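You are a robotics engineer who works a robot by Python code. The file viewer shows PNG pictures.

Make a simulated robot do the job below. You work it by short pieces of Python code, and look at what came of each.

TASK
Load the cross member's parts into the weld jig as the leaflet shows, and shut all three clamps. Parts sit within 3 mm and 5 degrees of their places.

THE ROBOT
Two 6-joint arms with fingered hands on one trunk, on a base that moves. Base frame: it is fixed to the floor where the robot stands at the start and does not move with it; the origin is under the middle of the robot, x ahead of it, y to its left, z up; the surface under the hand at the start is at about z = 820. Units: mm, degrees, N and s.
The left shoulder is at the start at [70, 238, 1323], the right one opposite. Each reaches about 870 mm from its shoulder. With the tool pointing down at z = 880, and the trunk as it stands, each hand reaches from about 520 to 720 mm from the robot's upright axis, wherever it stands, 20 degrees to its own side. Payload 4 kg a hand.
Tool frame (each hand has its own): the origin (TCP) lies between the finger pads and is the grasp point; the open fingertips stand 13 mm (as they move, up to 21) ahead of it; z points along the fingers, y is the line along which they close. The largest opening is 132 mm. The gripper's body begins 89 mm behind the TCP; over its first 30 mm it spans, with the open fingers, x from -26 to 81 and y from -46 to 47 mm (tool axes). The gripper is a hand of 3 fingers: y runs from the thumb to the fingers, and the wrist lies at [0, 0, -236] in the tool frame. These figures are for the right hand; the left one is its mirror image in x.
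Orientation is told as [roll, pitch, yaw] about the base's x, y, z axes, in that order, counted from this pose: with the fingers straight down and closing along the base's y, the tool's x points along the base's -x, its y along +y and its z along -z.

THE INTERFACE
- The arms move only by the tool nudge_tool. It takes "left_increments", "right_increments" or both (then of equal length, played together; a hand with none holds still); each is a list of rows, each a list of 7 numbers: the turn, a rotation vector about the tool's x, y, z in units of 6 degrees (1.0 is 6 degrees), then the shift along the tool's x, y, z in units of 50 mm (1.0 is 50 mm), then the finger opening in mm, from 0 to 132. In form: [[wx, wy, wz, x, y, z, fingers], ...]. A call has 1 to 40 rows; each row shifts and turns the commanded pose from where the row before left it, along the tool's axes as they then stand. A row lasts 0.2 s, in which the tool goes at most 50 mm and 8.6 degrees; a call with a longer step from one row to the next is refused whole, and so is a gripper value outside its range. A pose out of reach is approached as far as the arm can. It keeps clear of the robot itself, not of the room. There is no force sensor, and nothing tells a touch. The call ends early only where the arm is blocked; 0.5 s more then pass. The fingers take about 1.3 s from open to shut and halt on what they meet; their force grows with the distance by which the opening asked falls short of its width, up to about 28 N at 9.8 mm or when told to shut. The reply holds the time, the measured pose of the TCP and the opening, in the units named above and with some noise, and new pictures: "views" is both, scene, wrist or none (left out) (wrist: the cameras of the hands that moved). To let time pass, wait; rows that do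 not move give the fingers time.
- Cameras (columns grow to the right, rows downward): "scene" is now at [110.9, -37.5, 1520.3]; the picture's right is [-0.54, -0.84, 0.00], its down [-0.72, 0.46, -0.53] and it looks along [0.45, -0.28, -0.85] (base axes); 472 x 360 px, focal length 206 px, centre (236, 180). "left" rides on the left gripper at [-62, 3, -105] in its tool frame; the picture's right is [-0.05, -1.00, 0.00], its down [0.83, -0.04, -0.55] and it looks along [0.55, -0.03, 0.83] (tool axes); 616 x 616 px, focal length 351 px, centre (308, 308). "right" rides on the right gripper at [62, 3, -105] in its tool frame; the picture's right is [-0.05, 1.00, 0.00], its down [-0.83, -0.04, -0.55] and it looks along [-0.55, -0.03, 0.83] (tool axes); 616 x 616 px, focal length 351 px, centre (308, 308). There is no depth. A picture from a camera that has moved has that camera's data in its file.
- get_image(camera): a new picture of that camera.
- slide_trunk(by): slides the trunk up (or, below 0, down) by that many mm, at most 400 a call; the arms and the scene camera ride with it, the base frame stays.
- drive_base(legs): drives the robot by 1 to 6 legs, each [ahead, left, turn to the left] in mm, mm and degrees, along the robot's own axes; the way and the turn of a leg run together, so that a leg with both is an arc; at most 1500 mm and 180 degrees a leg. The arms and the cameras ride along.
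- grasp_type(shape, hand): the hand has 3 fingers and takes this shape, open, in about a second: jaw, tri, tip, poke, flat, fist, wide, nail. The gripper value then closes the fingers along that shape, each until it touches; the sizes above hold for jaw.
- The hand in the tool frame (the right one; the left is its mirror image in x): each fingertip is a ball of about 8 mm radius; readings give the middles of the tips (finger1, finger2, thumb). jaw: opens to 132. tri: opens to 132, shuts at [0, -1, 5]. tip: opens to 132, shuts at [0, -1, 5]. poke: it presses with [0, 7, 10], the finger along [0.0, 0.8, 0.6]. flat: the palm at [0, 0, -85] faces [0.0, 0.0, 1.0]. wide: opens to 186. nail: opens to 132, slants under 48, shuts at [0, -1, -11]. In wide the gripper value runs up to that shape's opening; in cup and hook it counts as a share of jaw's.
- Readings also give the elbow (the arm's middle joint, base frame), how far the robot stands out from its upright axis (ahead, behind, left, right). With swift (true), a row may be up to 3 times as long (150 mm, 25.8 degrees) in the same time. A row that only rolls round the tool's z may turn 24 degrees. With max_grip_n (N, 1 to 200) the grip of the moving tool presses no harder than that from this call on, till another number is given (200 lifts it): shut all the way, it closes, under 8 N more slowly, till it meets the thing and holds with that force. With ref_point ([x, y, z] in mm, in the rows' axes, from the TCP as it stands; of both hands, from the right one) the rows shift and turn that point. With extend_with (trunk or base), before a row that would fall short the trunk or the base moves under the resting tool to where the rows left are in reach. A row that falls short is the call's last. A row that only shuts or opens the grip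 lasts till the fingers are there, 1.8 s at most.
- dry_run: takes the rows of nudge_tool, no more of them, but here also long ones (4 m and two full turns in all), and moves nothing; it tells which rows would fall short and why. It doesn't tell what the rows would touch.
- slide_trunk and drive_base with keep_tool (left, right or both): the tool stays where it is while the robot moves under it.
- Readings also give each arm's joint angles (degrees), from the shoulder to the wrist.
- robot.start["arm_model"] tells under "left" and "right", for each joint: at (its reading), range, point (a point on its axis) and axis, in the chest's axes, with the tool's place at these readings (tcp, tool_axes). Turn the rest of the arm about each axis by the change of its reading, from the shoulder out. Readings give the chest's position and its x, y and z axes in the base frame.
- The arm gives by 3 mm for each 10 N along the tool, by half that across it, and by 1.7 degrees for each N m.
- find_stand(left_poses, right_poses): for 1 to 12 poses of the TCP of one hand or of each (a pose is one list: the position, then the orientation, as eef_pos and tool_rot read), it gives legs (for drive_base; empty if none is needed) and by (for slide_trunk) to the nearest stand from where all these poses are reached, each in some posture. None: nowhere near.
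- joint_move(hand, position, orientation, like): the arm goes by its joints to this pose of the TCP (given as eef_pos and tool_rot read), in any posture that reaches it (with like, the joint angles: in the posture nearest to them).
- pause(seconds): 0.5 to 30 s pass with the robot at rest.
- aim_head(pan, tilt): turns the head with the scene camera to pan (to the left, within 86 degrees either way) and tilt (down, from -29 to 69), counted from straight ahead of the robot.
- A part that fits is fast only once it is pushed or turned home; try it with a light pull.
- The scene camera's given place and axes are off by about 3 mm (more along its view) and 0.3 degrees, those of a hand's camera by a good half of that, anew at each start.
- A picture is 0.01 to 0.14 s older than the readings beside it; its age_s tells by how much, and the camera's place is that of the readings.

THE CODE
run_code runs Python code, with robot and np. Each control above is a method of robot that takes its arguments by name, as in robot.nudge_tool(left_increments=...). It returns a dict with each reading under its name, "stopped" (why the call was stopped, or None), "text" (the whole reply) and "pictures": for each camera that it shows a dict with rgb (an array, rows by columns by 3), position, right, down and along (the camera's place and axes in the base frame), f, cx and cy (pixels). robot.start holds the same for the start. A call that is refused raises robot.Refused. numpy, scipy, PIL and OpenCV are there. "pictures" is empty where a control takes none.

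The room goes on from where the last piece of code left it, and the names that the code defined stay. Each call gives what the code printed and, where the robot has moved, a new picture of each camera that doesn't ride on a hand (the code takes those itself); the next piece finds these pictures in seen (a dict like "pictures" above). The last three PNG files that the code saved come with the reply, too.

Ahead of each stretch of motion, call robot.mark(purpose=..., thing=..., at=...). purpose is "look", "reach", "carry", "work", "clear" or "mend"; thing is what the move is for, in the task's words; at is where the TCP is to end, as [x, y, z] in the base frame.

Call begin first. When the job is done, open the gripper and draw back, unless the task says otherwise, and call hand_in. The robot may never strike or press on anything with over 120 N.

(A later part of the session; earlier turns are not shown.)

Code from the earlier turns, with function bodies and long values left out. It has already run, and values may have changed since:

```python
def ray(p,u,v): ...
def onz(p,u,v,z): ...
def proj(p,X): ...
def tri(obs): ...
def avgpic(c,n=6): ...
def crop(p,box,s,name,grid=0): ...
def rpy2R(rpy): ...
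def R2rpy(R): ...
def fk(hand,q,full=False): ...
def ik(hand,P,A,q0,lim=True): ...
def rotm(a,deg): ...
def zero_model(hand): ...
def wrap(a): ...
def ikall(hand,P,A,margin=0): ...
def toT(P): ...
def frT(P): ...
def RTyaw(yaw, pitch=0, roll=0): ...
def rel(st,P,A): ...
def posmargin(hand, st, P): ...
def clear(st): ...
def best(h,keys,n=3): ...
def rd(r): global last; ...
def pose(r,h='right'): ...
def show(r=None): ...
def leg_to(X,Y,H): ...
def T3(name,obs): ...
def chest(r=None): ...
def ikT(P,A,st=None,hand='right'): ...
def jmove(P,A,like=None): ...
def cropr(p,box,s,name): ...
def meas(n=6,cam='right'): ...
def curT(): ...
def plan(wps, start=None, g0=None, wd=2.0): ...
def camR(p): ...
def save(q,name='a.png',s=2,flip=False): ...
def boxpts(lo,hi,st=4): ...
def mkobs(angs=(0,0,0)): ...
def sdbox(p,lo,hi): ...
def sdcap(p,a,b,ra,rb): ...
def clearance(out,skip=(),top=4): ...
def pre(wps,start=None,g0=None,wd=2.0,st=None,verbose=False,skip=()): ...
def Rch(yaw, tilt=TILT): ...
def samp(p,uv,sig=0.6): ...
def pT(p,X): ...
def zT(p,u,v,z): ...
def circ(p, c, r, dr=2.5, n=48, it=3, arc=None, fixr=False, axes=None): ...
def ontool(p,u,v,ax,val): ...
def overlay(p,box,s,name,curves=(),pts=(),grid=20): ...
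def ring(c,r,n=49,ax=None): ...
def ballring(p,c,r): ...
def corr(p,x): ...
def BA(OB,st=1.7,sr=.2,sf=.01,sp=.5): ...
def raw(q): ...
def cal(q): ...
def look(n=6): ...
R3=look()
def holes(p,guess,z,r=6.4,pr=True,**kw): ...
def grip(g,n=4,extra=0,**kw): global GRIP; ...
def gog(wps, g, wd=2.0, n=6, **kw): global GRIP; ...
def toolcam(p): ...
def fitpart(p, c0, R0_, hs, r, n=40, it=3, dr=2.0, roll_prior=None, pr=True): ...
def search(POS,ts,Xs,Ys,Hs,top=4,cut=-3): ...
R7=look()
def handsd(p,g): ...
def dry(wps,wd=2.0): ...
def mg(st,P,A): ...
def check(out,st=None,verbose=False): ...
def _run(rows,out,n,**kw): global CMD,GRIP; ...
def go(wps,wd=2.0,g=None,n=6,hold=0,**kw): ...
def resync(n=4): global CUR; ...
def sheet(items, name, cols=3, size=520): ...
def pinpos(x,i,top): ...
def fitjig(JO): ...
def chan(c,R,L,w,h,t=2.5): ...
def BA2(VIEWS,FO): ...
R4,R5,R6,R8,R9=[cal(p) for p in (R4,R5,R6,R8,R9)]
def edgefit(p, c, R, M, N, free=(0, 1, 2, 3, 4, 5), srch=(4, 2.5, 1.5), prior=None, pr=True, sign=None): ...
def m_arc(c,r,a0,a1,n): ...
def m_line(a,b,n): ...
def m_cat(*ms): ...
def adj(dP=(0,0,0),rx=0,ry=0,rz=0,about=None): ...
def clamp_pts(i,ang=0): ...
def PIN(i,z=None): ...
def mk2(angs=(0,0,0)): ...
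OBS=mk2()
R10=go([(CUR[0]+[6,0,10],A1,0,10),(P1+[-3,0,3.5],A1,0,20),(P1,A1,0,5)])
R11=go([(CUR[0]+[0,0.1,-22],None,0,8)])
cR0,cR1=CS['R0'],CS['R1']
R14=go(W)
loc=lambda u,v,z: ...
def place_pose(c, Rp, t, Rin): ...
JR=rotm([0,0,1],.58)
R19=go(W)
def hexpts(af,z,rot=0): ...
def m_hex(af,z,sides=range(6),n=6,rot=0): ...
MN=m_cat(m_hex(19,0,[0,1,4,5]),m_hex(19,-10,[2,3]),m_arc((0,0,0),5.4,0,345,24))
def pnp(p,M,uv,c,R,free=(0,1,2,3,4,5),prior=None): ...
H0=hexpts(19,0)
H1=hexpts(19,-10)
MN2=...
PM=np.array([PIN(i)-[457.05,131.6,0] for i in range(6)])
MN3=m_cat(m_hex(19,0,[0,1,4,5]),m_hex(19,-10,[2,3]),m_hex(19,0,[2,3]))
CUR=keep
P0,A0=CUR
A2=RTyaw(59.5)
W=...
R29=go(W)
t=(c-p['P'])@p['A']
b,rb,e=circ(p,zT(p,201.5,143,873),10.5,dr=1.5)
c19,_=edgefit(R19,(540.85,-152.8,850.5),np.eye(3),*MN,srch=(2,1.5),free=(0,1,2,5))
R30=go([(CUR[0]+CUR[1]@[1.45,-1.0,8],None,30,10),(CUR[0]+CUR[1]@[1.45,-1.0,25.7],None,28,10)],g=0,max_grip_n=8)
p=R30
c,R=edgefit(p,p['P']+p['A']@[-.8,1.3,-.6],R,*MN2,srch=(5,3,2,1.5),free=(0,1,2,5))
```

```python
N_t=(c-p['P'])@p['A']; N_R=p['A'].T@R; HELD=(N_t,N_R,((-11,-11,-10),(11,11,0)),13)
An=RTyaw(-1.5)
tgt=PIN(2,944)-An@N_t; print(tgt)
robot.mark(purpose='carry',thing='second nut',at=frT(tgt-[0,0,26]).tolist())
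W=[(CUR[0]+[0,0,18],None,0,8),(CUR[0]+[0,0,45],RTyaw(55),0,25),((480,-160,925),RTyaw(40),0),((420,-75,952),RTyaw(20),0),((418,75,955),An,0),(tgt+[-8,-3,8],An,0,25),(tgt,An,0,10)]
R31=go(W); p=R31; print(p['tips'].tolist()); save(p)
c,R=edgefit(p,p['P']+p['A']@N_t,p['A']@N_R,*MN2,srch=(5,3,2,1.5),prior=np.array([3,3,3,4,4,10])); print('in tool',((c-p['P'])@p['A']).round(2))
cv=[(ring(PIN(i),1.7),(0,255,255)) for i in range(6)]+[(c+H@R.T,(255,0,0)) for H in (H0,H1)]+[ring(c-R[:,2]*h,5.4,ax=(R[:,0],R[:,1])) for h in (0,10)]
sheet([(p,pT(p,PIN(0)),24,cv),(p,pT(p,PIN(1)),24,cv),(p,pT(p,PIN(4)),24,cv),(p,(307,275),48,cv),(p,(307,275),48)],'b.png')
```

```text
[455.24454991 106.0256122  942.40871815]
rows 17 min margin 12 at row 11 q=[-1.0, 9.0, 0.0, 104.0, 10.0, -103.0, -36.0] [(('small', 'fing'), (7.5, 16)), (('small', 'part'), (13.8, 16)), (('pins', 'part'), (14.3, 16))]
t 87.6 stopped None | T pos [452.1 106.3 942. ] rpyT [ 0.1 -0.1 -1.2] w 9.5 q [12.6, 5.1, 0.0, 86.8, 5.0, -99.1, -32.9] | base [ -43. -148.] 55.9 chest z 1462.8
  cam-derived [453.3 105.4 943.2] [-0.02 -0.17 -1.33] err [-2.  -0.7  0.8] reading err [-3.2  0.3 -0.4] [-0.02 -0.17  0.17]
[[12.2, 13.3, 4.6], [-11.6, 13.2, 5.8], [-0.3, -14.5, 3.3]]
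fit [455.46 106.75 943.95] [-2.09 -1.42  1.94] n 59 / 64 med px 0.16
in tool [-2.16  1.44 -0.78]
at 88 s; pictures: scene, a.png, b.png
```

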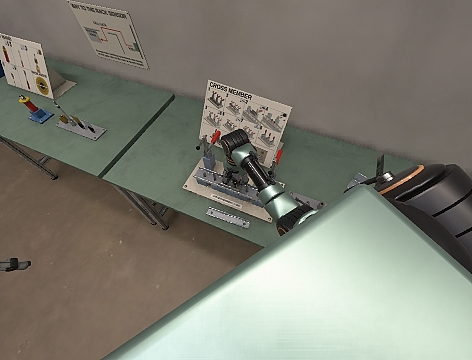

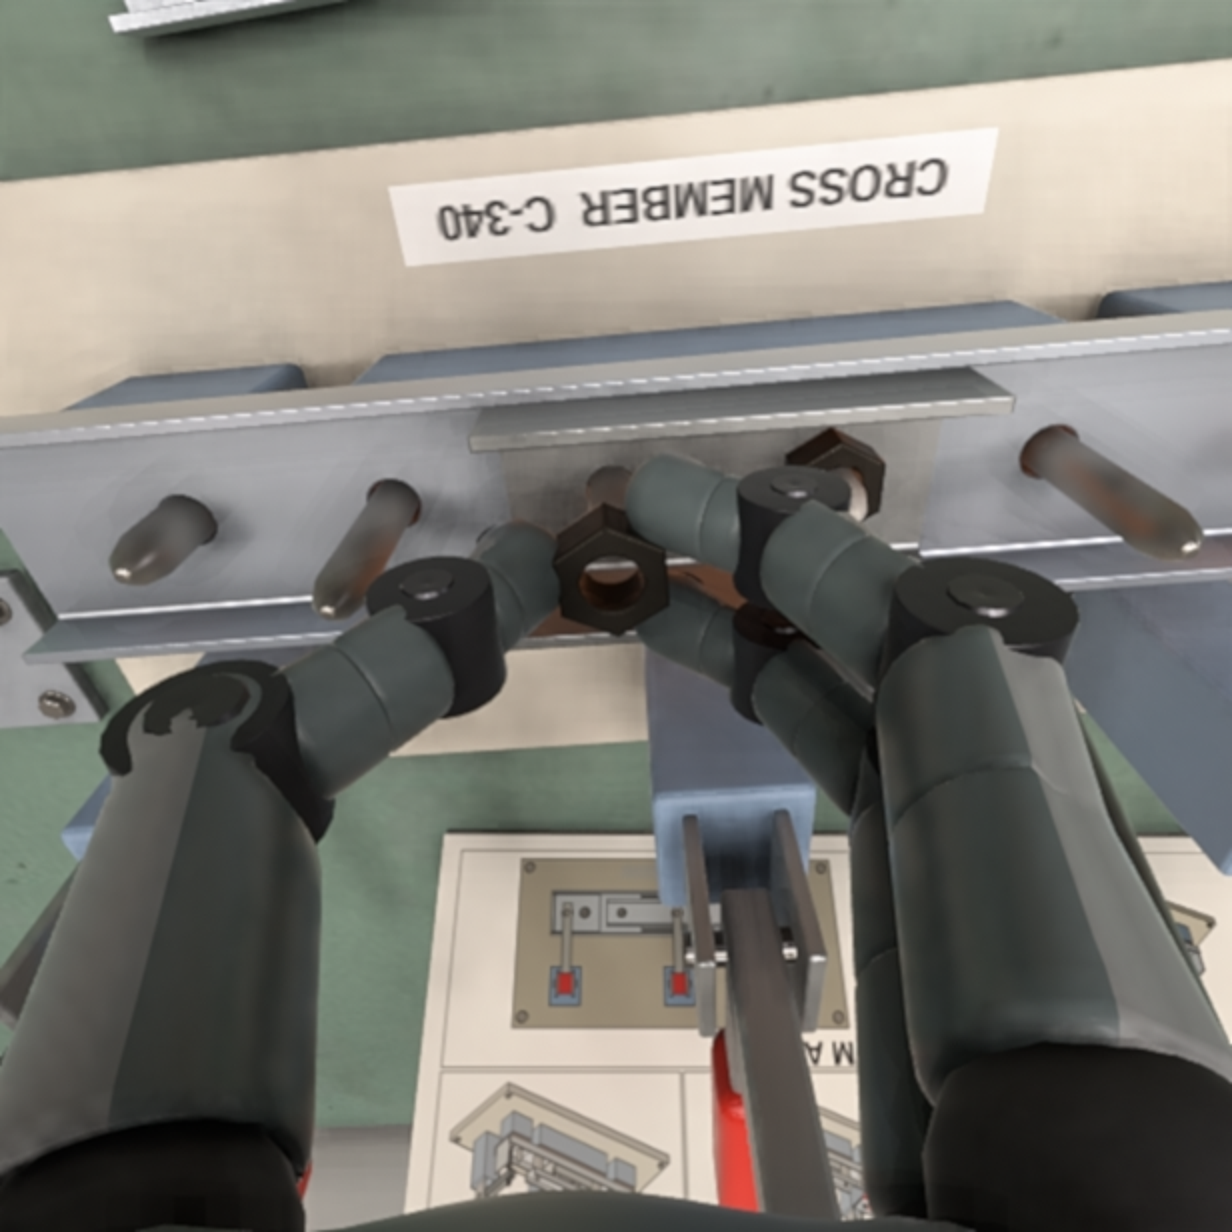

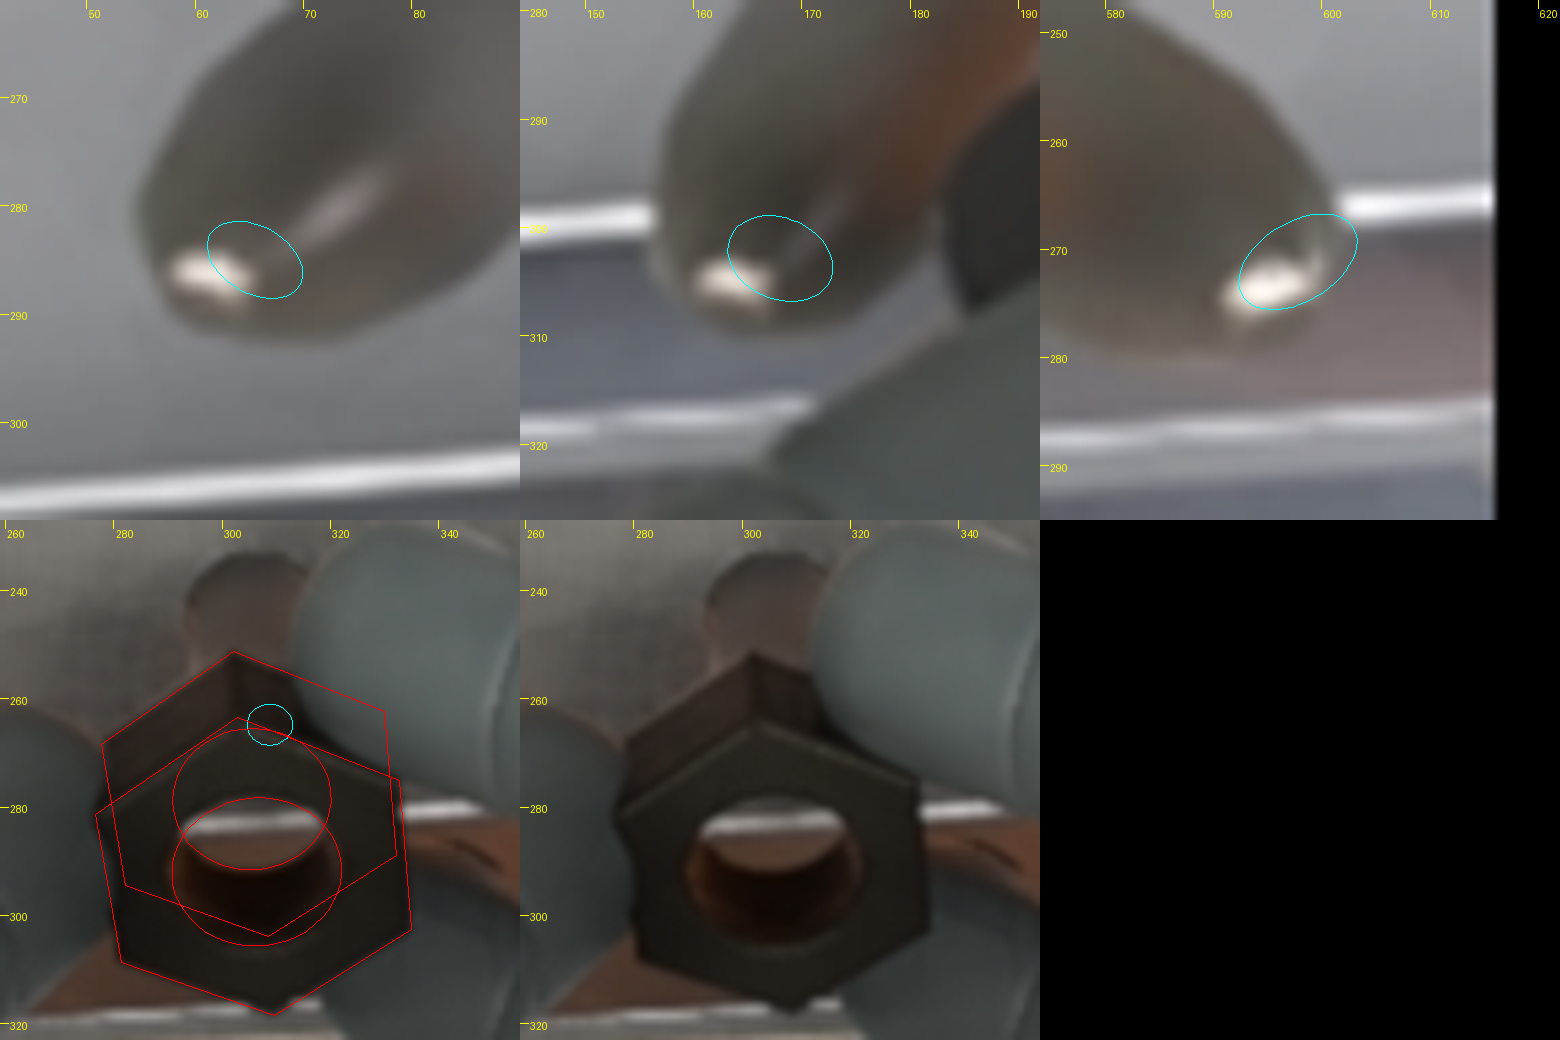

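```python
cj,Rj=pnp(p,PM[[0,1,4]],[(61.5,286.7),(164,305.3),(595.3,274.2)],(457.05,131.6,0),np.eye(3),free=(0,1,2,5))
cs,Rs=edgefit(p,cj+[0,0,897.3],JR,*m_cat(m_line((-23.8,-46,26.5),(-23.8,46,26.5),24),m_line((-21,-46,26.5),(-21,46,26.5),24),m_line((-23.6,-48,26.5),(-21.2,-48,26.5),3),m_line((-23.6,48,26.5),(-21.2,48,26.5),3),m_line((-10,48,0),(17,48,0),8)),srch=(4,2,1.5),free=(0,1,2,5))
pin=cj+Rj@PM[2]; nm=c-R[:,2]*7; d=pin-nm; print('pin',pin,'nut mid',nm,'delta',d,'TCP',p['P'])
P1,A1=adj((d[0]-.1,d[1],-4),rz=-1.3,about=nm-p['P'])
dz=(pin[2]-3.6)-c[2]; print(dz)
R32=go([(P1,A1,0,4),(P1+[0,0,dz+4],A1,0,6)]); p=R32
c,R=edgefit(p,p['P']+p['A']@[-2.1,1.4,-.8],R,*MN2,srch=(4,2,1.5),prior=np.array([3,3,3,4,4,10])); print('in tool',((c-p['P'])@p['A']).round(2))
sheet([(p,(304,285),130)],'a.png',cols=1,size=1100)
```

```text
pnp [457.47 130.35   0.94] [ 0.   0.  -0.1] res 0.07
fit [457.41 130.26 899.56] [0.   0.   0.08] n 57 / 62 med px 0.24
pin [457.67114758 106.35036804 920.64499075] nut mid [455.6407326  106.49565895 936.95305642] delta [  2.03041498  -0.14529091 -16.30806566] TCP [453.27027833 105.35070139 943.16287604]
-26.901251134189806
rows 7 min margin 16 at row 0 q=[13.0, 5.0, 0.0, 86.0, 5.0, -99.0, -33.0] [(('pins', 'part'), (-4.5, 6)), (('small', 'fing'), (-0.2, 6)), (('pins', 'fing'), (3.0, 5))]
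t 89.4 stopped None | T pos [455.8 106.2 916.8] rpyT [-0.1 -0.1 -2.4] w 9.5 q [12.9, 4.9, 0.0, 81.6, 4.6, -94.3, -32.2] | base [ -43. -148.] 55.9 chest z 1462.8
  cam-derived [456.8 107.4 916. ] [-0.07 -0.22 -2.49] err [0.8 1.6 0.5] reading err [-0.2  0.4  1.2] [-0.11 -0.12  0.15]
fit [459.2 108.6 917.1] [-1.82 -2.46  0.54] n 64 / 64 med px 0.22
in tool [-2.34  1.29 -1.04]
at 89 s; pictures: scene, a.png
```

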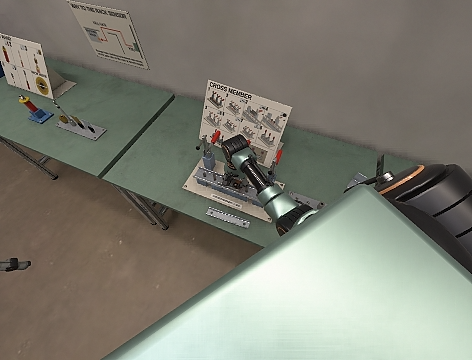

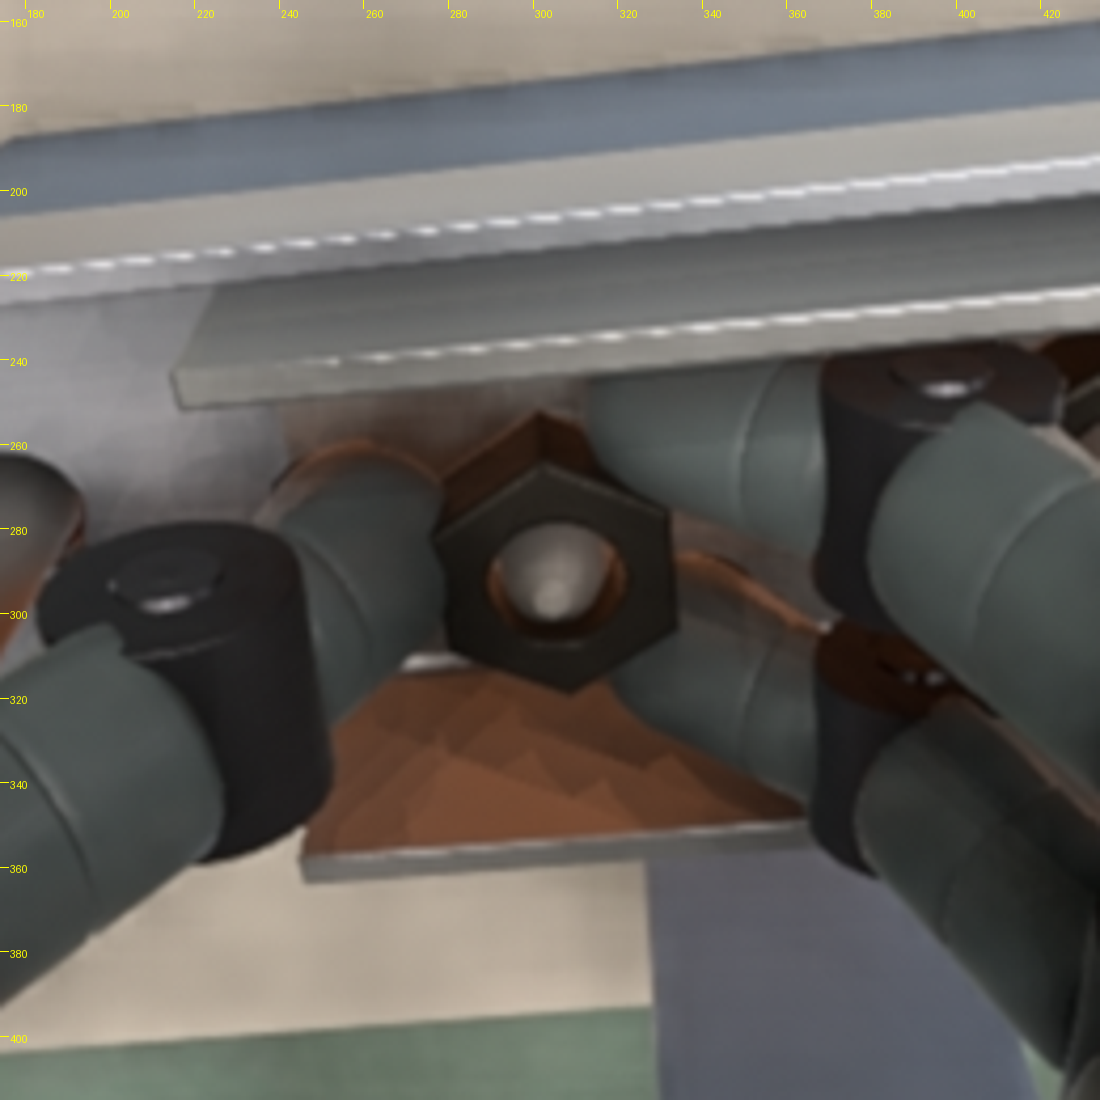

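```python
robot.mark(purpose='clear',thing='second nut',at=frT(CUR[0]+[0,0,30]).tolist())
keep=CUR; R33=_run([[0,0,0,0,0,0,21]],None,6); CUR=keep; p=R33; HELD=None
cn,Rn=edgefit(p,p['P']+p['A']@[-2,1.3,9.5],rotm([0,0,1],0),*MN3,srch=(6,4,2,1.5),free=(0,1,2,5)); print('in tool',((cn-p['P'])@p['A']).round(2),p['tips'].tolist())
sheet([(p,(304,275),90,[cn+H@Rn.T for H in (H0,H1)]),(p,(304,275),90)],'a.png',cols=2,size=780)
```

```text
t 91.1 stopped None | T pos [455.9 106.2 916.9] rpyT [ 0.  -0.1 -2.4] w 19.5 q [12.9, 5.1, 0.0, 81.6, 4.8, -94.3, -32.2] | base [ -43. -148.] 55.9 chest z 1462.8
fit [459.25 108.3  907.19] [ 0.    0.   -1.91] n 40 / 48 med px 0.18
in tool [-2.27  1.    9.08] [[12.7, 18.7, 6.6], [-12.2, 20.2, 6.4], [-0.5, -20.9, 2.9]]
at 91 s; pictures: scene, a.png
```

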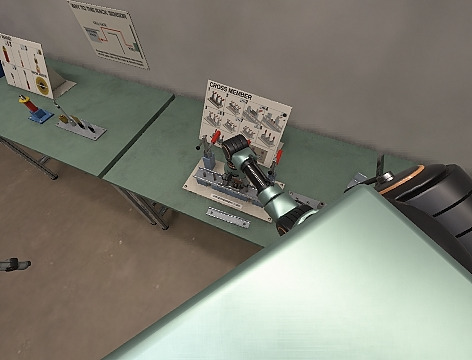

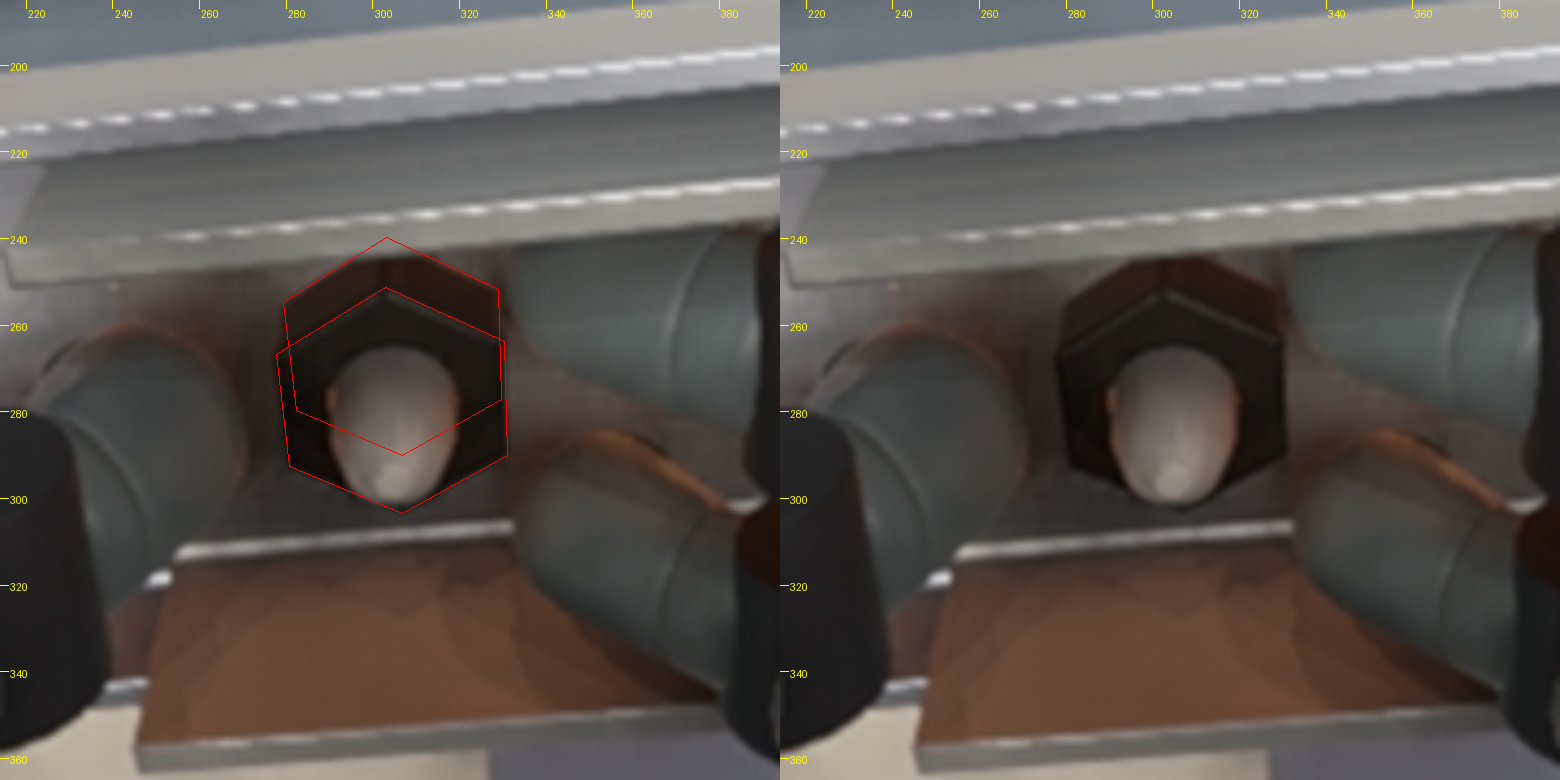

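```python
c3,c4=cal(R3),cal(R4); c7=cal(R7)
# angle 1 (near the front edge)
a1h=T3('a1 hole',[(cR0,142.5,64.6),(R14,176,512)])
T3('a1 foot',[(cR0,125.5,32),(R14,172,529.5)]);T3('a1 foot',[(cR0,121.7,80.3),(R14,212,512)])
T3('a1 top',[(cR0,170.5,56.3),(R8,328,556),(R9,344,582)]);T3('a1 top',[(cR0,163.7,107.5),(R8,365.5,554.5),(R9,375.5,580.5)])
a2h=zT(cR0,159.7,274.7,825); print('a2 hole',a2h,zT(cR0,151.7,256.7,825),zT(cR0,180,273.7,825))
T3('a2 top',[(cR0,119.7,304.5),(c3,163.5,445.5)]);T3('a2 top',[(cR0,149,321),(c3,167.5,397)])
capL=T3('capL',[(R9,170.7,133),(R10,78.5,132.7),(cR1,598.6,93)]); print(zT(cR0,543,101,825.5),zT(R9,228.5,332,825.5))
T3('cap flange',[(R9,124,100),(R10,21,100.5)]);T3('cap flange far',[(R10,90,91.5),(R11,67.5,93),(cR1,597,114.5)])
```

```text
a1 hole [ 455.5 -421.4  825. ] [[-0.1, 0.0], [0.0, -0.1]]
a1 foot [ 432.2 -440.2  825.6] [[-0.3, 0.0], [-0.2, -0.2]]
a1 foot [ 477.6 -442.3  824. ] [[0.4, -0.1], [0.5, 0.3]]
a1 top [ 435.1 -377.8  874.6] [[-0.1, 0.2], [0.8, -0.3], [-0.8, 0.3]]
a1 top [ 479.5 -379.   877. ] [[0.0, -1.2], [0.4, 0.0], [0.6, -0.0]]
a2 hole [ 715.24742952 -378.46908011  825.        ] [ 688.62495138 -392.37147055  825.        ] [ 703.90112815 -349.73929269  825.        ]
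a2 top [ 748.7 -414.   876.4] [[-0.6, 0.3], [-0.6, -1.1]]
a2 top [ 764.2 -371.6  876.6] [[-0.0, -0.0], [0.0, 0.1]]
capL [335.9 168.1 826.6] [[-0.7, 1.5], [0.2, -1.1], [-0.2, 0.3]]
[344.51360611  18.46256875 825.5       ] [344.73460618  19.7642597  825.5       ]
cap flange [321.7 186.4 844.6] [[0.6, 1.8], [-0.9, -1.8]]
cap flange far [352.6 187.1 836.1] [[-1.3, 1.8], [-1.3, -1.7], [-1.1, 0.6]]
at 91 s; pictures: none, as the robot has not moved
```

```python
def Rlean(yaw,lean): return rotm([0,0,1],yaw)@rotm([0,1,0],-lean)@RTyaw(0)
PU=[((541,-302.8,868),RTyaw(0)),((541,-302.8,900),RTyaw(0)),((456,207,925),RTyaw(0)),((456,207,978),RTyaw(0)),((425,170,985),RTyaw(0)),((420,-60,975),RTyaw(0)),((458,57,978),RTyaw(0))]
PC=[((340,94,835),Rch(-87,2)),((340,94,900),Rch(-87,2)),((400,120,960),Rch(-90,2)),((457,132,965),Rch(-90,2))]
PA1=[((457,-378,868),Rlean(-2,13)),((457,-378,920),Rlean(-2,13))]; PL=[((455,300,940),Rlean(0,13)),((455,300,978),Rlean(0,13)),((415,280,985),Rlean(0,13))]
PA2=[((756,-393,868),Rlean(71,13)),((756,-393,920),Rlean(71,13))]; PR=[((458,-36,940),Rlean(0,13)),((458,-36,978),Rlean(0,13))]
print('now',[round(mg([-43,-148,56,141],*x)) for x in PU+PC+PA1+PL+PA2+PR])
print('bush+cap'); search(PC+PU,[141],range(-210,-29,20),range(-170,131,30),[36,40,44,48,52,56,60],top=5,cut=0)
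print('bush+cap+a1+L'); search(PA1+PL+PC+PU,[141],range(-250,-69,20),range(-230,131,30),[28,32,36,40,44,48,52,56],top=3,cut=-10)
```

```text
now [17, 1, 11, 10, 8, 16, 9, 1, -2, 7, 15, -6, -99, -2, -3, -9, -99, -99, 24, 18]
bush+cap
(15.4, [-150, -110, 56, 141], [24, 23, 16, 20, 23, 15, 19, 23, 15, 29, 16])
(15.3, [-170, -80, 56, 141], [31, 24, 17, 20, 22, 17, 23, 22, 15, 22, 19])
(15.3, [-170, -50, 48, 141], [22, 23, 16, 20, 15, 24, 16, 23, 16, 25, 16])
(14.5, [-170, -50, 52, 141], [29, 24, 16, 20, 17, 20, 25, 21, 14, 25, 18])
(14.5, [-150, -80, 52, 141], [21, 23, 15, 19, 25, 18, 22, 22, 15, 27, 15])
bush+cap+a1+L
(-7.3, [-150, 40, 40, 141], [18, -5, 1, 1, -4, 21, 23, 14, 17, -7, 18, 18, 17, 11, 27, 14])
at 91 s; pictures: none, as the robot has not moved
```

```python
An=RTyaw(.6)
robot.mark(purpose='reach',thing='first sleeve',at=frT([540.8,-253.3,870]).tolist())
W=[(CUR[0]+[.5,0,34],None,21,14),((420,70,957),An,26),((420,-75,950),An,32),((505,-190,915),An,36),((540.8,-253.3,892),An,36)]
R34=go(W); p=R34; save(p)
for z in (872,873,874): print(z,circ(p,(540.8,-252.8,z),10.7,dr=2.5)[:2],circ(p,(540.8,-302.8,z),10.7,dr=2.5)[:2])
```

```text
rows 15 min margin 12 at row 4 q=[4.0, 7.0, 0.0, 100.0, 7.0, -103.0, -33.0] [(('small', 'fing'), (0.0, 0)), (('pins', 'fing'), (5.5, 0)), (('rack', 'fing'), (11.8, 13))]
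t 95.1 stopped None | T pos [ 539.8 -253.6  890. ] rpyT [-0.1  0.2  0.8] w 32.8 q [-41.5, 65.3, 0.0, 92.7, 63.1, -49.8, -31.3] | base [ -43. -148.] 55.9 chest z 1461.6
  cam-derived [ 540.3 -254.8  891.4] [-0.19  0.07  0.81] err [-0.5 -1.5 -0.6] reading err [-1.  -0.3 -2. ] [-0.19  0.07  0.21]
872 (array([ 542.4189083 , -254.15105489,  872.        ]), np.float64(10.943477062305307)) (array([ 540.91316728, -303.55870621,  872.        ]), np.float64(8.726091094053455))
873 (array([ 541.91002438, -254.12185609,  873.        ]), np.float64(10.848551077028509)) (array([ 542.33226633, -304.80338472,  873.        ]), np.float64(10.66253143693147))
874 (array([ 541.42570293, -254.0943144 ,  874.        ]), np.float64(10.775856168093545)) (array([ 541.97275425, -304.39936179,  874.        ]), np.float64(10.617780948814737))
at 95 s; pictures: scene, a.png
```

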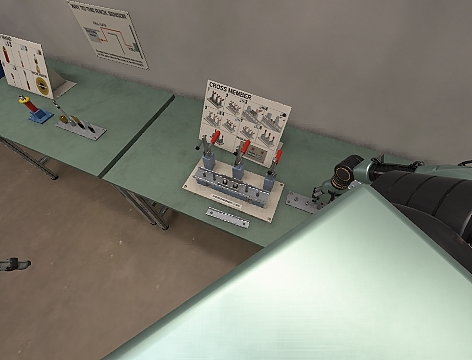

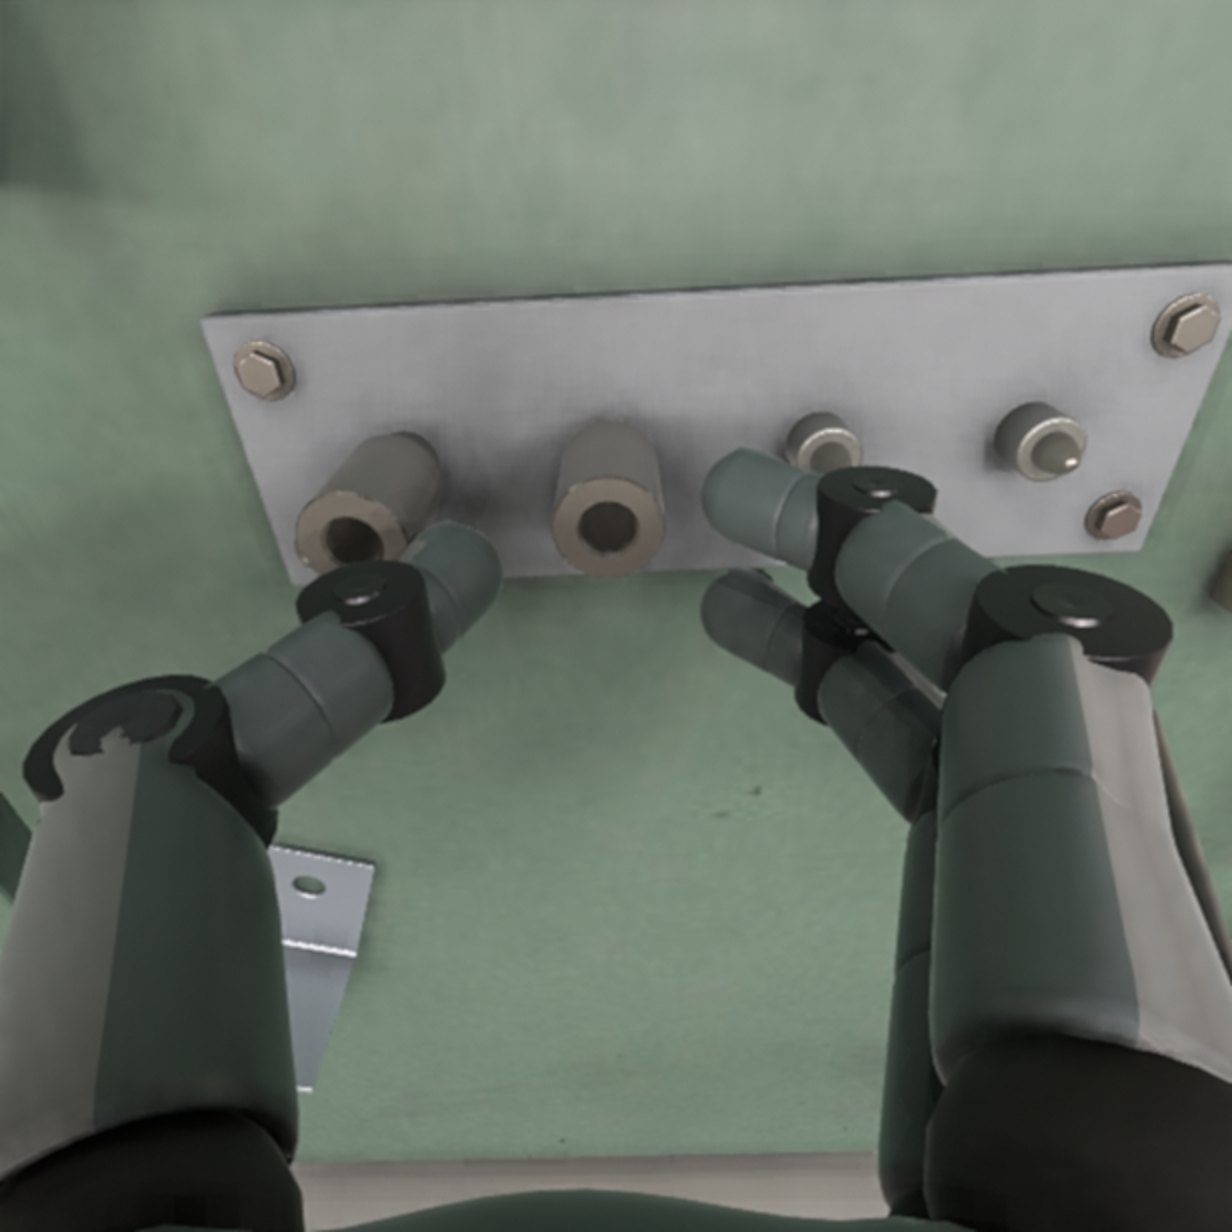

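```python
R35=go([(CUR[0]+CUR[1]@[-.4,-.9,21.4],None,32,10)],g=0,max_grip_n=14); p=R35; print(p['tips'].tolist())
MB=m_cat(m_arc((0,0,0),10.8,0,350,36),m_arc((0,0,0),6,0,345,24))
c,R=edgefit(p,p['P']+p['A']@[-1,1.5,-3.5],np.eye(3),*MB,srch=(5,3,2,1.5),free=(0,1,2)); print('in tool',((c-p['P'])@p['A']).round(2))
sheet([(p,(304,275),80,[ring(c,10.8),ring(c,6),ring(c-[0,0,32],10.8)])],'a.png',cols=1,size=900)
```

```text
rows 5 min margin 26 at row 0 q=[-40.0, 64.0, 0.0, 92.0, 63.0, -51.0, -32.0] [(('rack', 'fing'), (0.2, 4)), (('rack', 'palm'), (83.0, 4)), (('rack', 'cam'), (94.6, 4))]
t 97.6 stopped None | T pos [ 540.5 -254.9  868.2] rpyT [-0.2  0.2  0.7] w 11.4 q [-35.9, 57.9, 0.0, 88.1, 59.1, -53.2, -36.6] | base [ -43. -148.] 55.9 chest z 1461.6
  cam-derived [ 540.3 -255.5  869.4] [-0.14  0.05  0.68] err [-0.5 -0.8 -0.6] reading err [-0.4 -0.2 -1.8] [-0.04 -0.04 -0.05]
[[12.1, 14.7, 4.7], [-11.9, 12.5, 4.8], [0.5, -14.9, 4.1]]
fit [ 540.9  -253.75  873.92] [0. 0. 0.] n 51 / 60 med px 0.28
in tool [-0.58  1.71 -4.5 ]
at 98 s; pictures: scene, a.png
```

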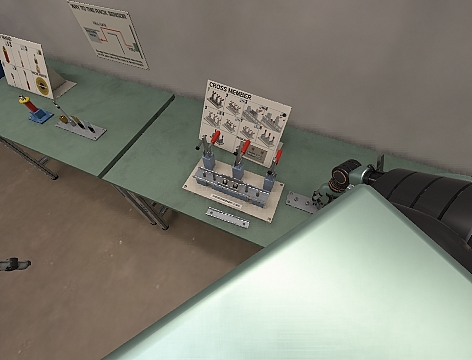

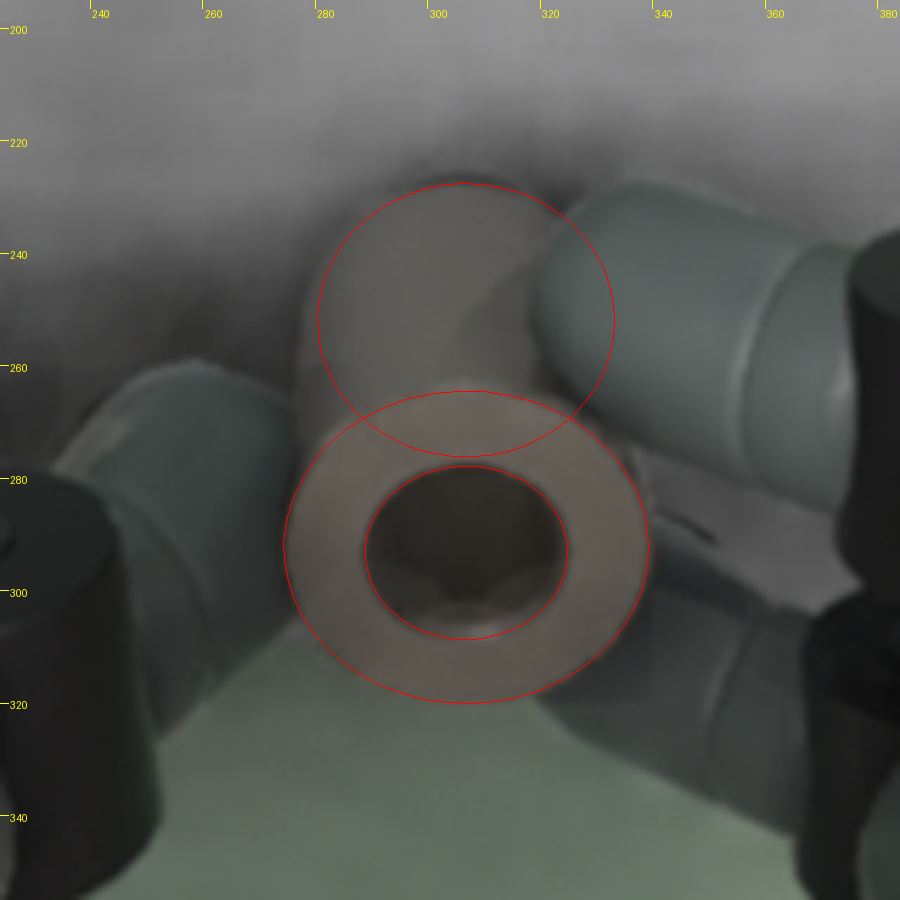

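```python
B_t=(c-p['P'])@p['A']; HELD=(B_t,p['A'].T,((-11,-11,-32),(11,11,0)),13)
OBS['rack']=np.vstack([ring((540.8,-302.8,z),10.5,25) for z in np.arange(840,873,4)]+[ring((540.8,y,850),2,5) for y in (-152.8,-202.8)])
tgt=PIN(4,979)-An@B_t; print(tgt)
robot.mark(purpose='carry',thing='first sleeve',at=frT(tgt-[0,0,51]).tolist())
W=[(CUR[0]+[0,0,18],None,0,8),(CUR[0]+[0,2,34],An,0,20),((490,-175,925),An,0),((422,-70,960),An,0),((422,150,974),An,0),(tgt+[-10,-12,3],An,0,25),(tgt,An,0,10)]
R36=go(W); p=R36; print(p['tips'].tolist()); save(p)
```

```text
[455.73353231 204.88780604 974.49785529]
rows 20 min margin 9 at row 12 q=[4.0, 7.0, 0.0, 102.0, 7.0, -106.0, -33.0] [(('pins', 'part'), (5.8, 19)), (('rack', 'fing'), (8.1, 0)), (('small', 'part'), (19.3, 13))]
t 102.6 stopped None | T pos [456.3 204.9 976. ] rpyT [-0.  -0.3  0.4] w 11.8 q [29.1, -2.3, 0.0, 69.3, -2.1, -98.2, -33.5] | base [ -43. -148.] 55.9 chest z 1462.4
  cam-derived [456.3 205.3 976. ] [ 0.02 -0.19  0.51] err [0.5 0.4 1.5] reading err [0.6 0.  1.5] [ 0.02 -0.19 -0.09]
[[12.1, 14.7, 4.7], [-11.9, 12.5, 4.8], [0.5, -14.9, 4.1]]
at 103 s; pictures: scene, a.png
```

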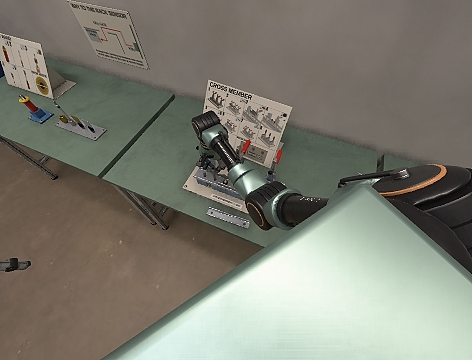

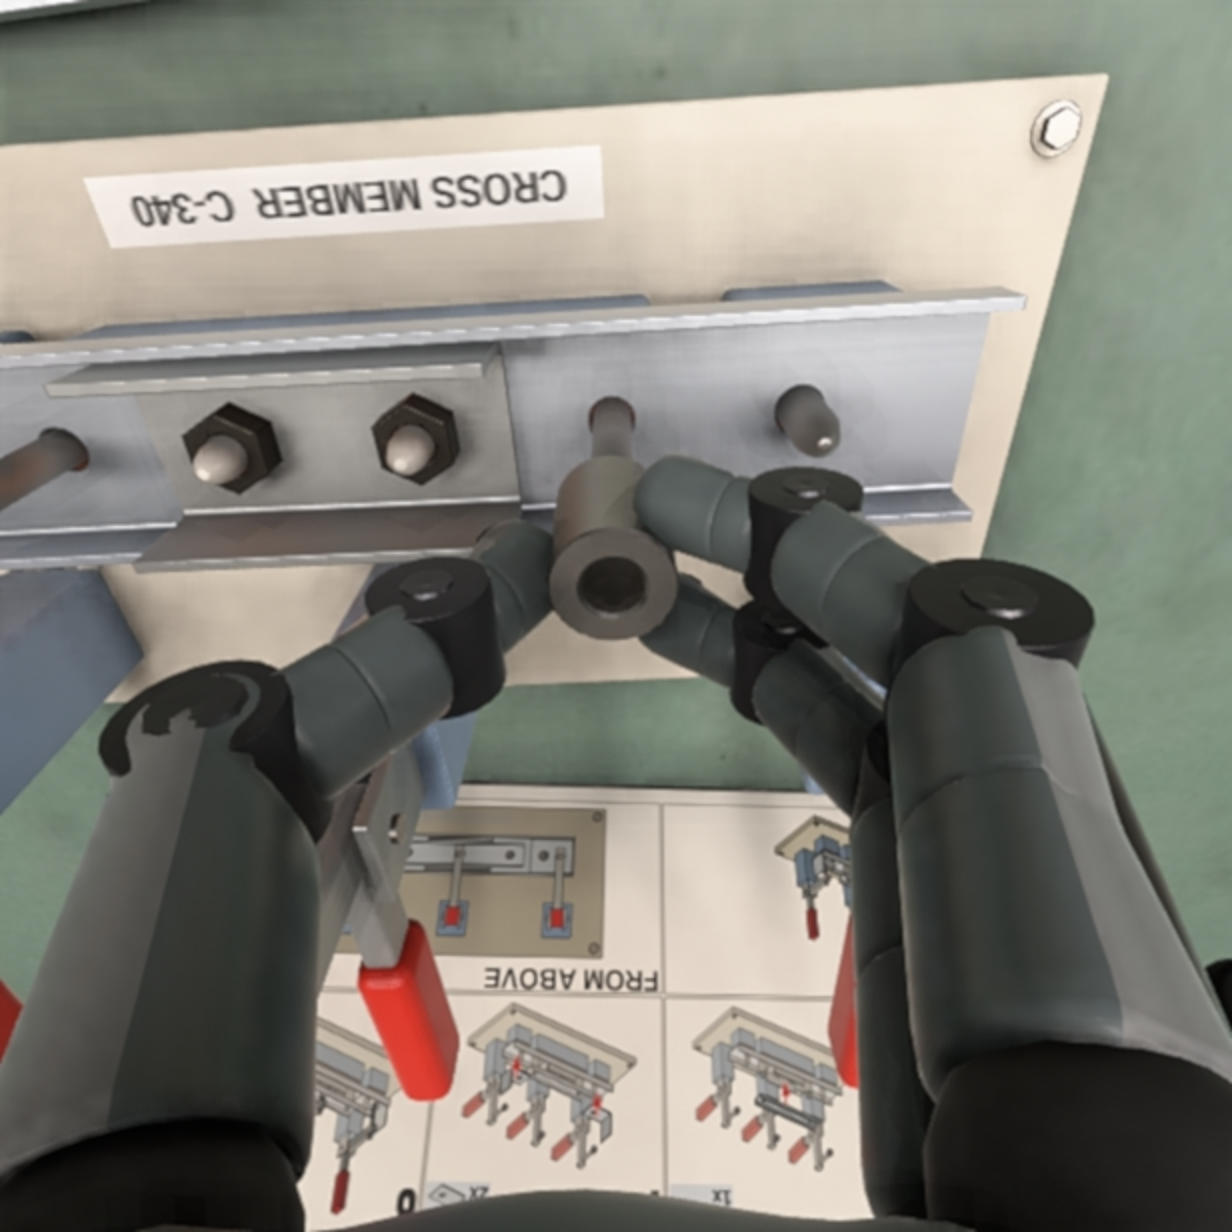

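```python
q=R34; cb,_=edgefit(q,(541.7,-254.1,873.5),np.eye(3),*MB,srch=(2,1.5),free=(0,1,2))
for L in (31,32,33,34):
    c_,_=edgefit(q,cb-[0,0,L],np.eye(3),*m_arc((0,0,0),10.8,110,250,20),srch=(2.5,1.5),free=(0,1),pr=False); print(L,(c_-cb).round(2))
cv=[(ring(PIN(i),1.7),(0,255,255)) for i in range(6)]
sheet([(p,pT(p,PIN(2)),24,cv),(p,pT(p,PIN(3)),24,cv),(p,pT(p,PIN(5)),24,cv),(p,(306,260),65),(q,(304,245),45,[ring(cb,10.8),ring(cb-[0,0,32],10.8)])],'b.png')
```

```text
fit [ 541.41 -254.14  873.91] [0. 0. 0.] n 44 / 60 med px 0.44
31 [ -0.95   0.07 -31.  ]
32 [ -0.6    0.12 -32.  ]
33 [ -0.28   0.15 -33.  ]
34 [ 2.0e-02  1.6e-01 -3.4e+01]
at 103 s; pictures: b.png
```

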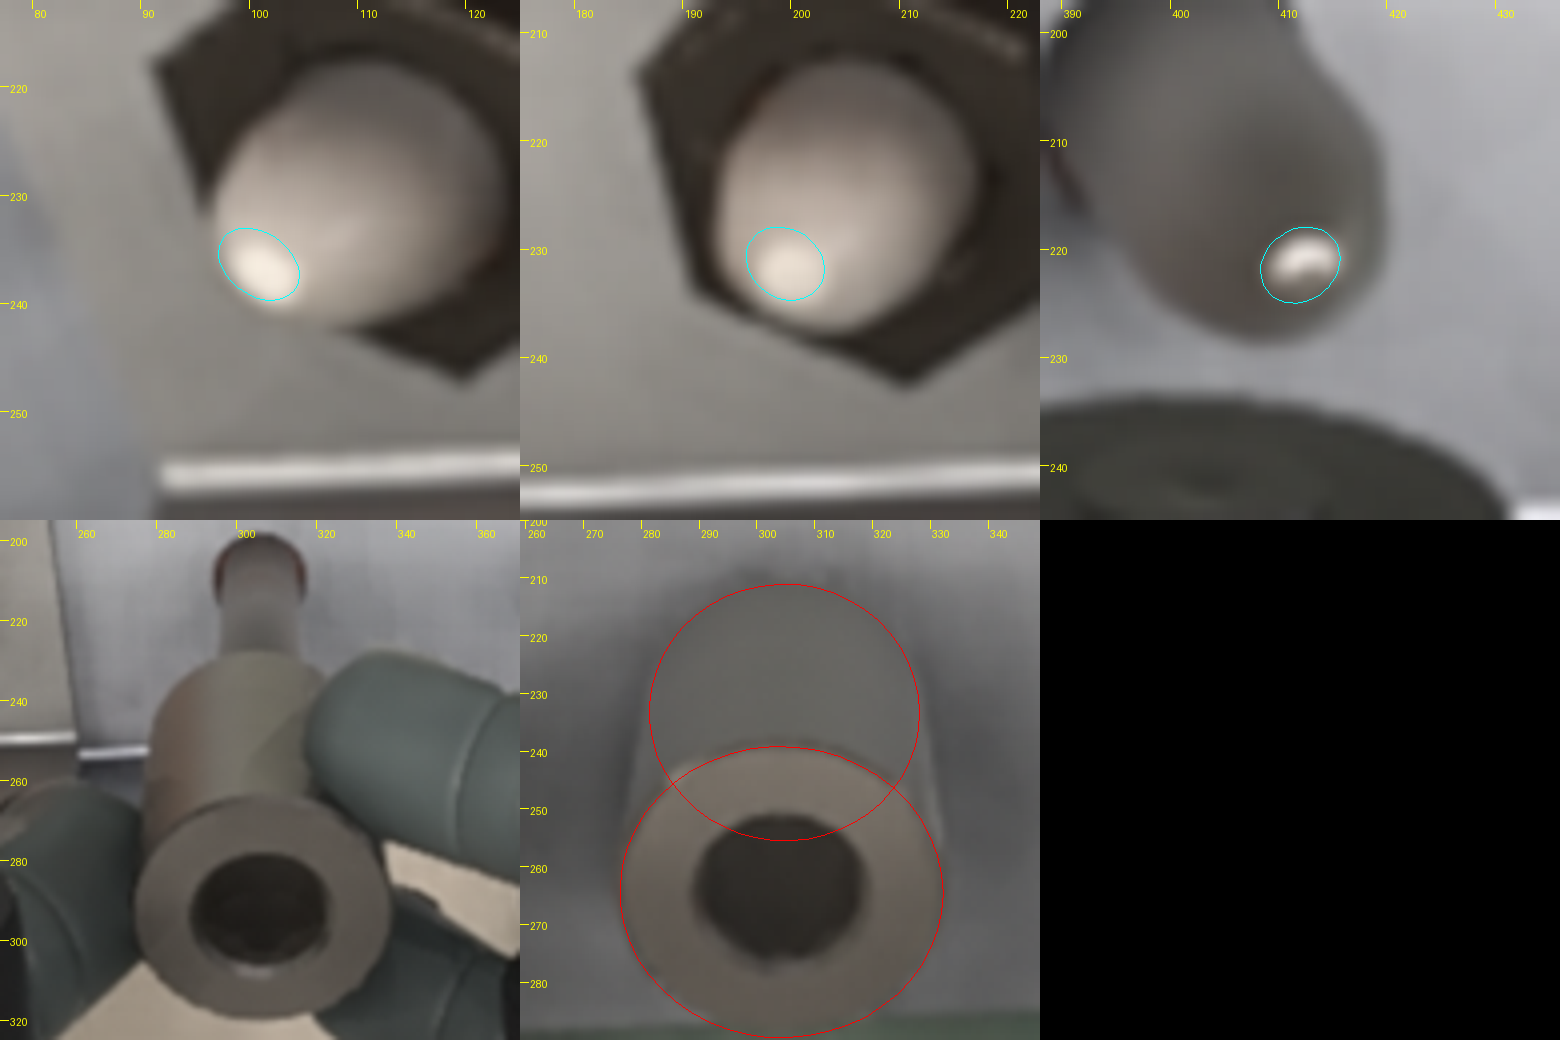

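```python
def bushfit(p,L=33):
    c,_=edgefit(p,p['P']+p['A']@B_t,np.eye(3),*MB,srch=(5,3,2,1.5),free=(0,1,2))
    b,_=edgefit(p,c-[0,0,L],np.eye(3),*m_arc((0,0,0),10.8,160,275,20),srch=(5,3,1.5),free=(0,1))
    print('in tool',((c-p['P'])@p['A']).round(2),'bottom-top',(b-c).round(2)); return c,b
c,b=bushfit(p)
cj,Rj=pnp(p,PM[[2,3,5]],[(101.2,236.7),(199.8,231.8),(412.5,221.3)],(457.05,131.6,0),np.eye(3),free=(0,1,2,5))
pin=cj+Rj@PM[4]; print('pin',pin,'pin-bottom',pin-b,'pin-top',pin-c)
for i,g in [(2,-2),(3,1)]: edgefit(p,cj+Rj@PM[i]-[0,0,13],rotm([0,0,1],g),*MN3,srch=(3,2,1.5),free=(0,1,2,5))
sheet([(p,(306,260),65,[ring(c,10.8),ring(b,10.8),(ring(pin,1.7),(0,255,255))])],'b.png',cols=1,size=700)
```

```text
fit [457.53 206.9  979.52] [0. 0. 0.] n 44 / 60 med px 0.25
fit [457.74 206.02 946.52] [0. 0. 0.] n 19 / 20 med px 0.22
in tool [-1.3   1.63 -3.55] bottom-top [  0.21  -0.88 -33.  ]
pnp [4.5716e+02 1.3177e+02 1.6000e-01] [0.  0.  0.1] res 0.19
pin [456.26528464 206.76766929 941.36102401] pin-bottom [-1.47016894  0.74732644 -5.15503006] pin-top [ -1.26311595  -0.12993009 -38.15503006]
fit [458.16 106.87 906.09] [ 0.    0.   -1.48] n 48 / 48 med px 0.25
fit [458.11 155.29 905.25] [0.   0.   0.43] n 41 / 48 med px 0.22
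at 103 s; pictures: b.png
```

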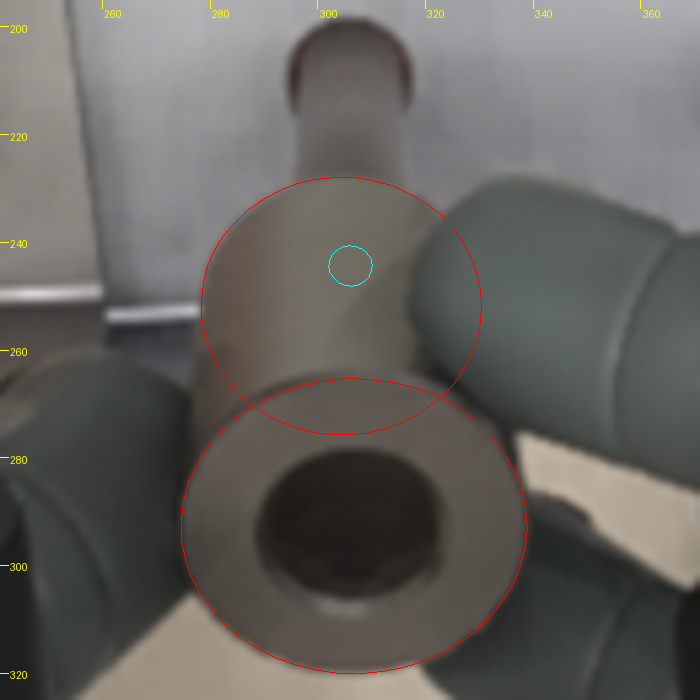

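```python
P1,A1=adj((-1.3,-.1,-3),rx=1.5,about=c-p['P'])
R37=go([(P1,A1,0,4),(P1+[0,0,-14],A1,0,7),(P1+[0,0,-47],A1,0,9)]); p=R37
c,b=bushfit(p); sheet([(p,(304,285),150)],'a.png',cols=1,size=1100)
```

```text
rows 9 min margin 15 at row 0 q=[29.0, -2.0, 0.0, 68.0, -2.0, -97.0, -34.0] [(('pins', 'part'), (-10.0, 4)), (('pins', 'fing'), (3.1, 8)), (('small', 'fing'), (11.5, 8))]
t 104.7 stopped None | T pos [457. 205. 926.] rpyT [1.4 0.  0.3] w 11.8 q [28.4, -1.9, 0.0, 61.3, -0.9, -88.4, -33.4] | base [ -43. -148.] 55.9 chest z 1463.0
  cam-derived [455.7 204.6 926.1] [ 1.4  -0.01  0.36] err [ 1.  -0.3  1. ] reading err [2.3 0.  0.9] [-0.11  0.16 -0.14]
fit [457.34 206.17 929.77] [0. 0. 0.] n 50 / 60 med px 0.3
fit [457.32 205.99 896.77] [0. 0. 0.] n 17 / 20 med px 0.2
in tool [-1.64  1.6  -3.61] bottom-top [-3.0e-02 -1.8e-01 -3.3e+01]
at 105 s; pictures: scene, a.png
```

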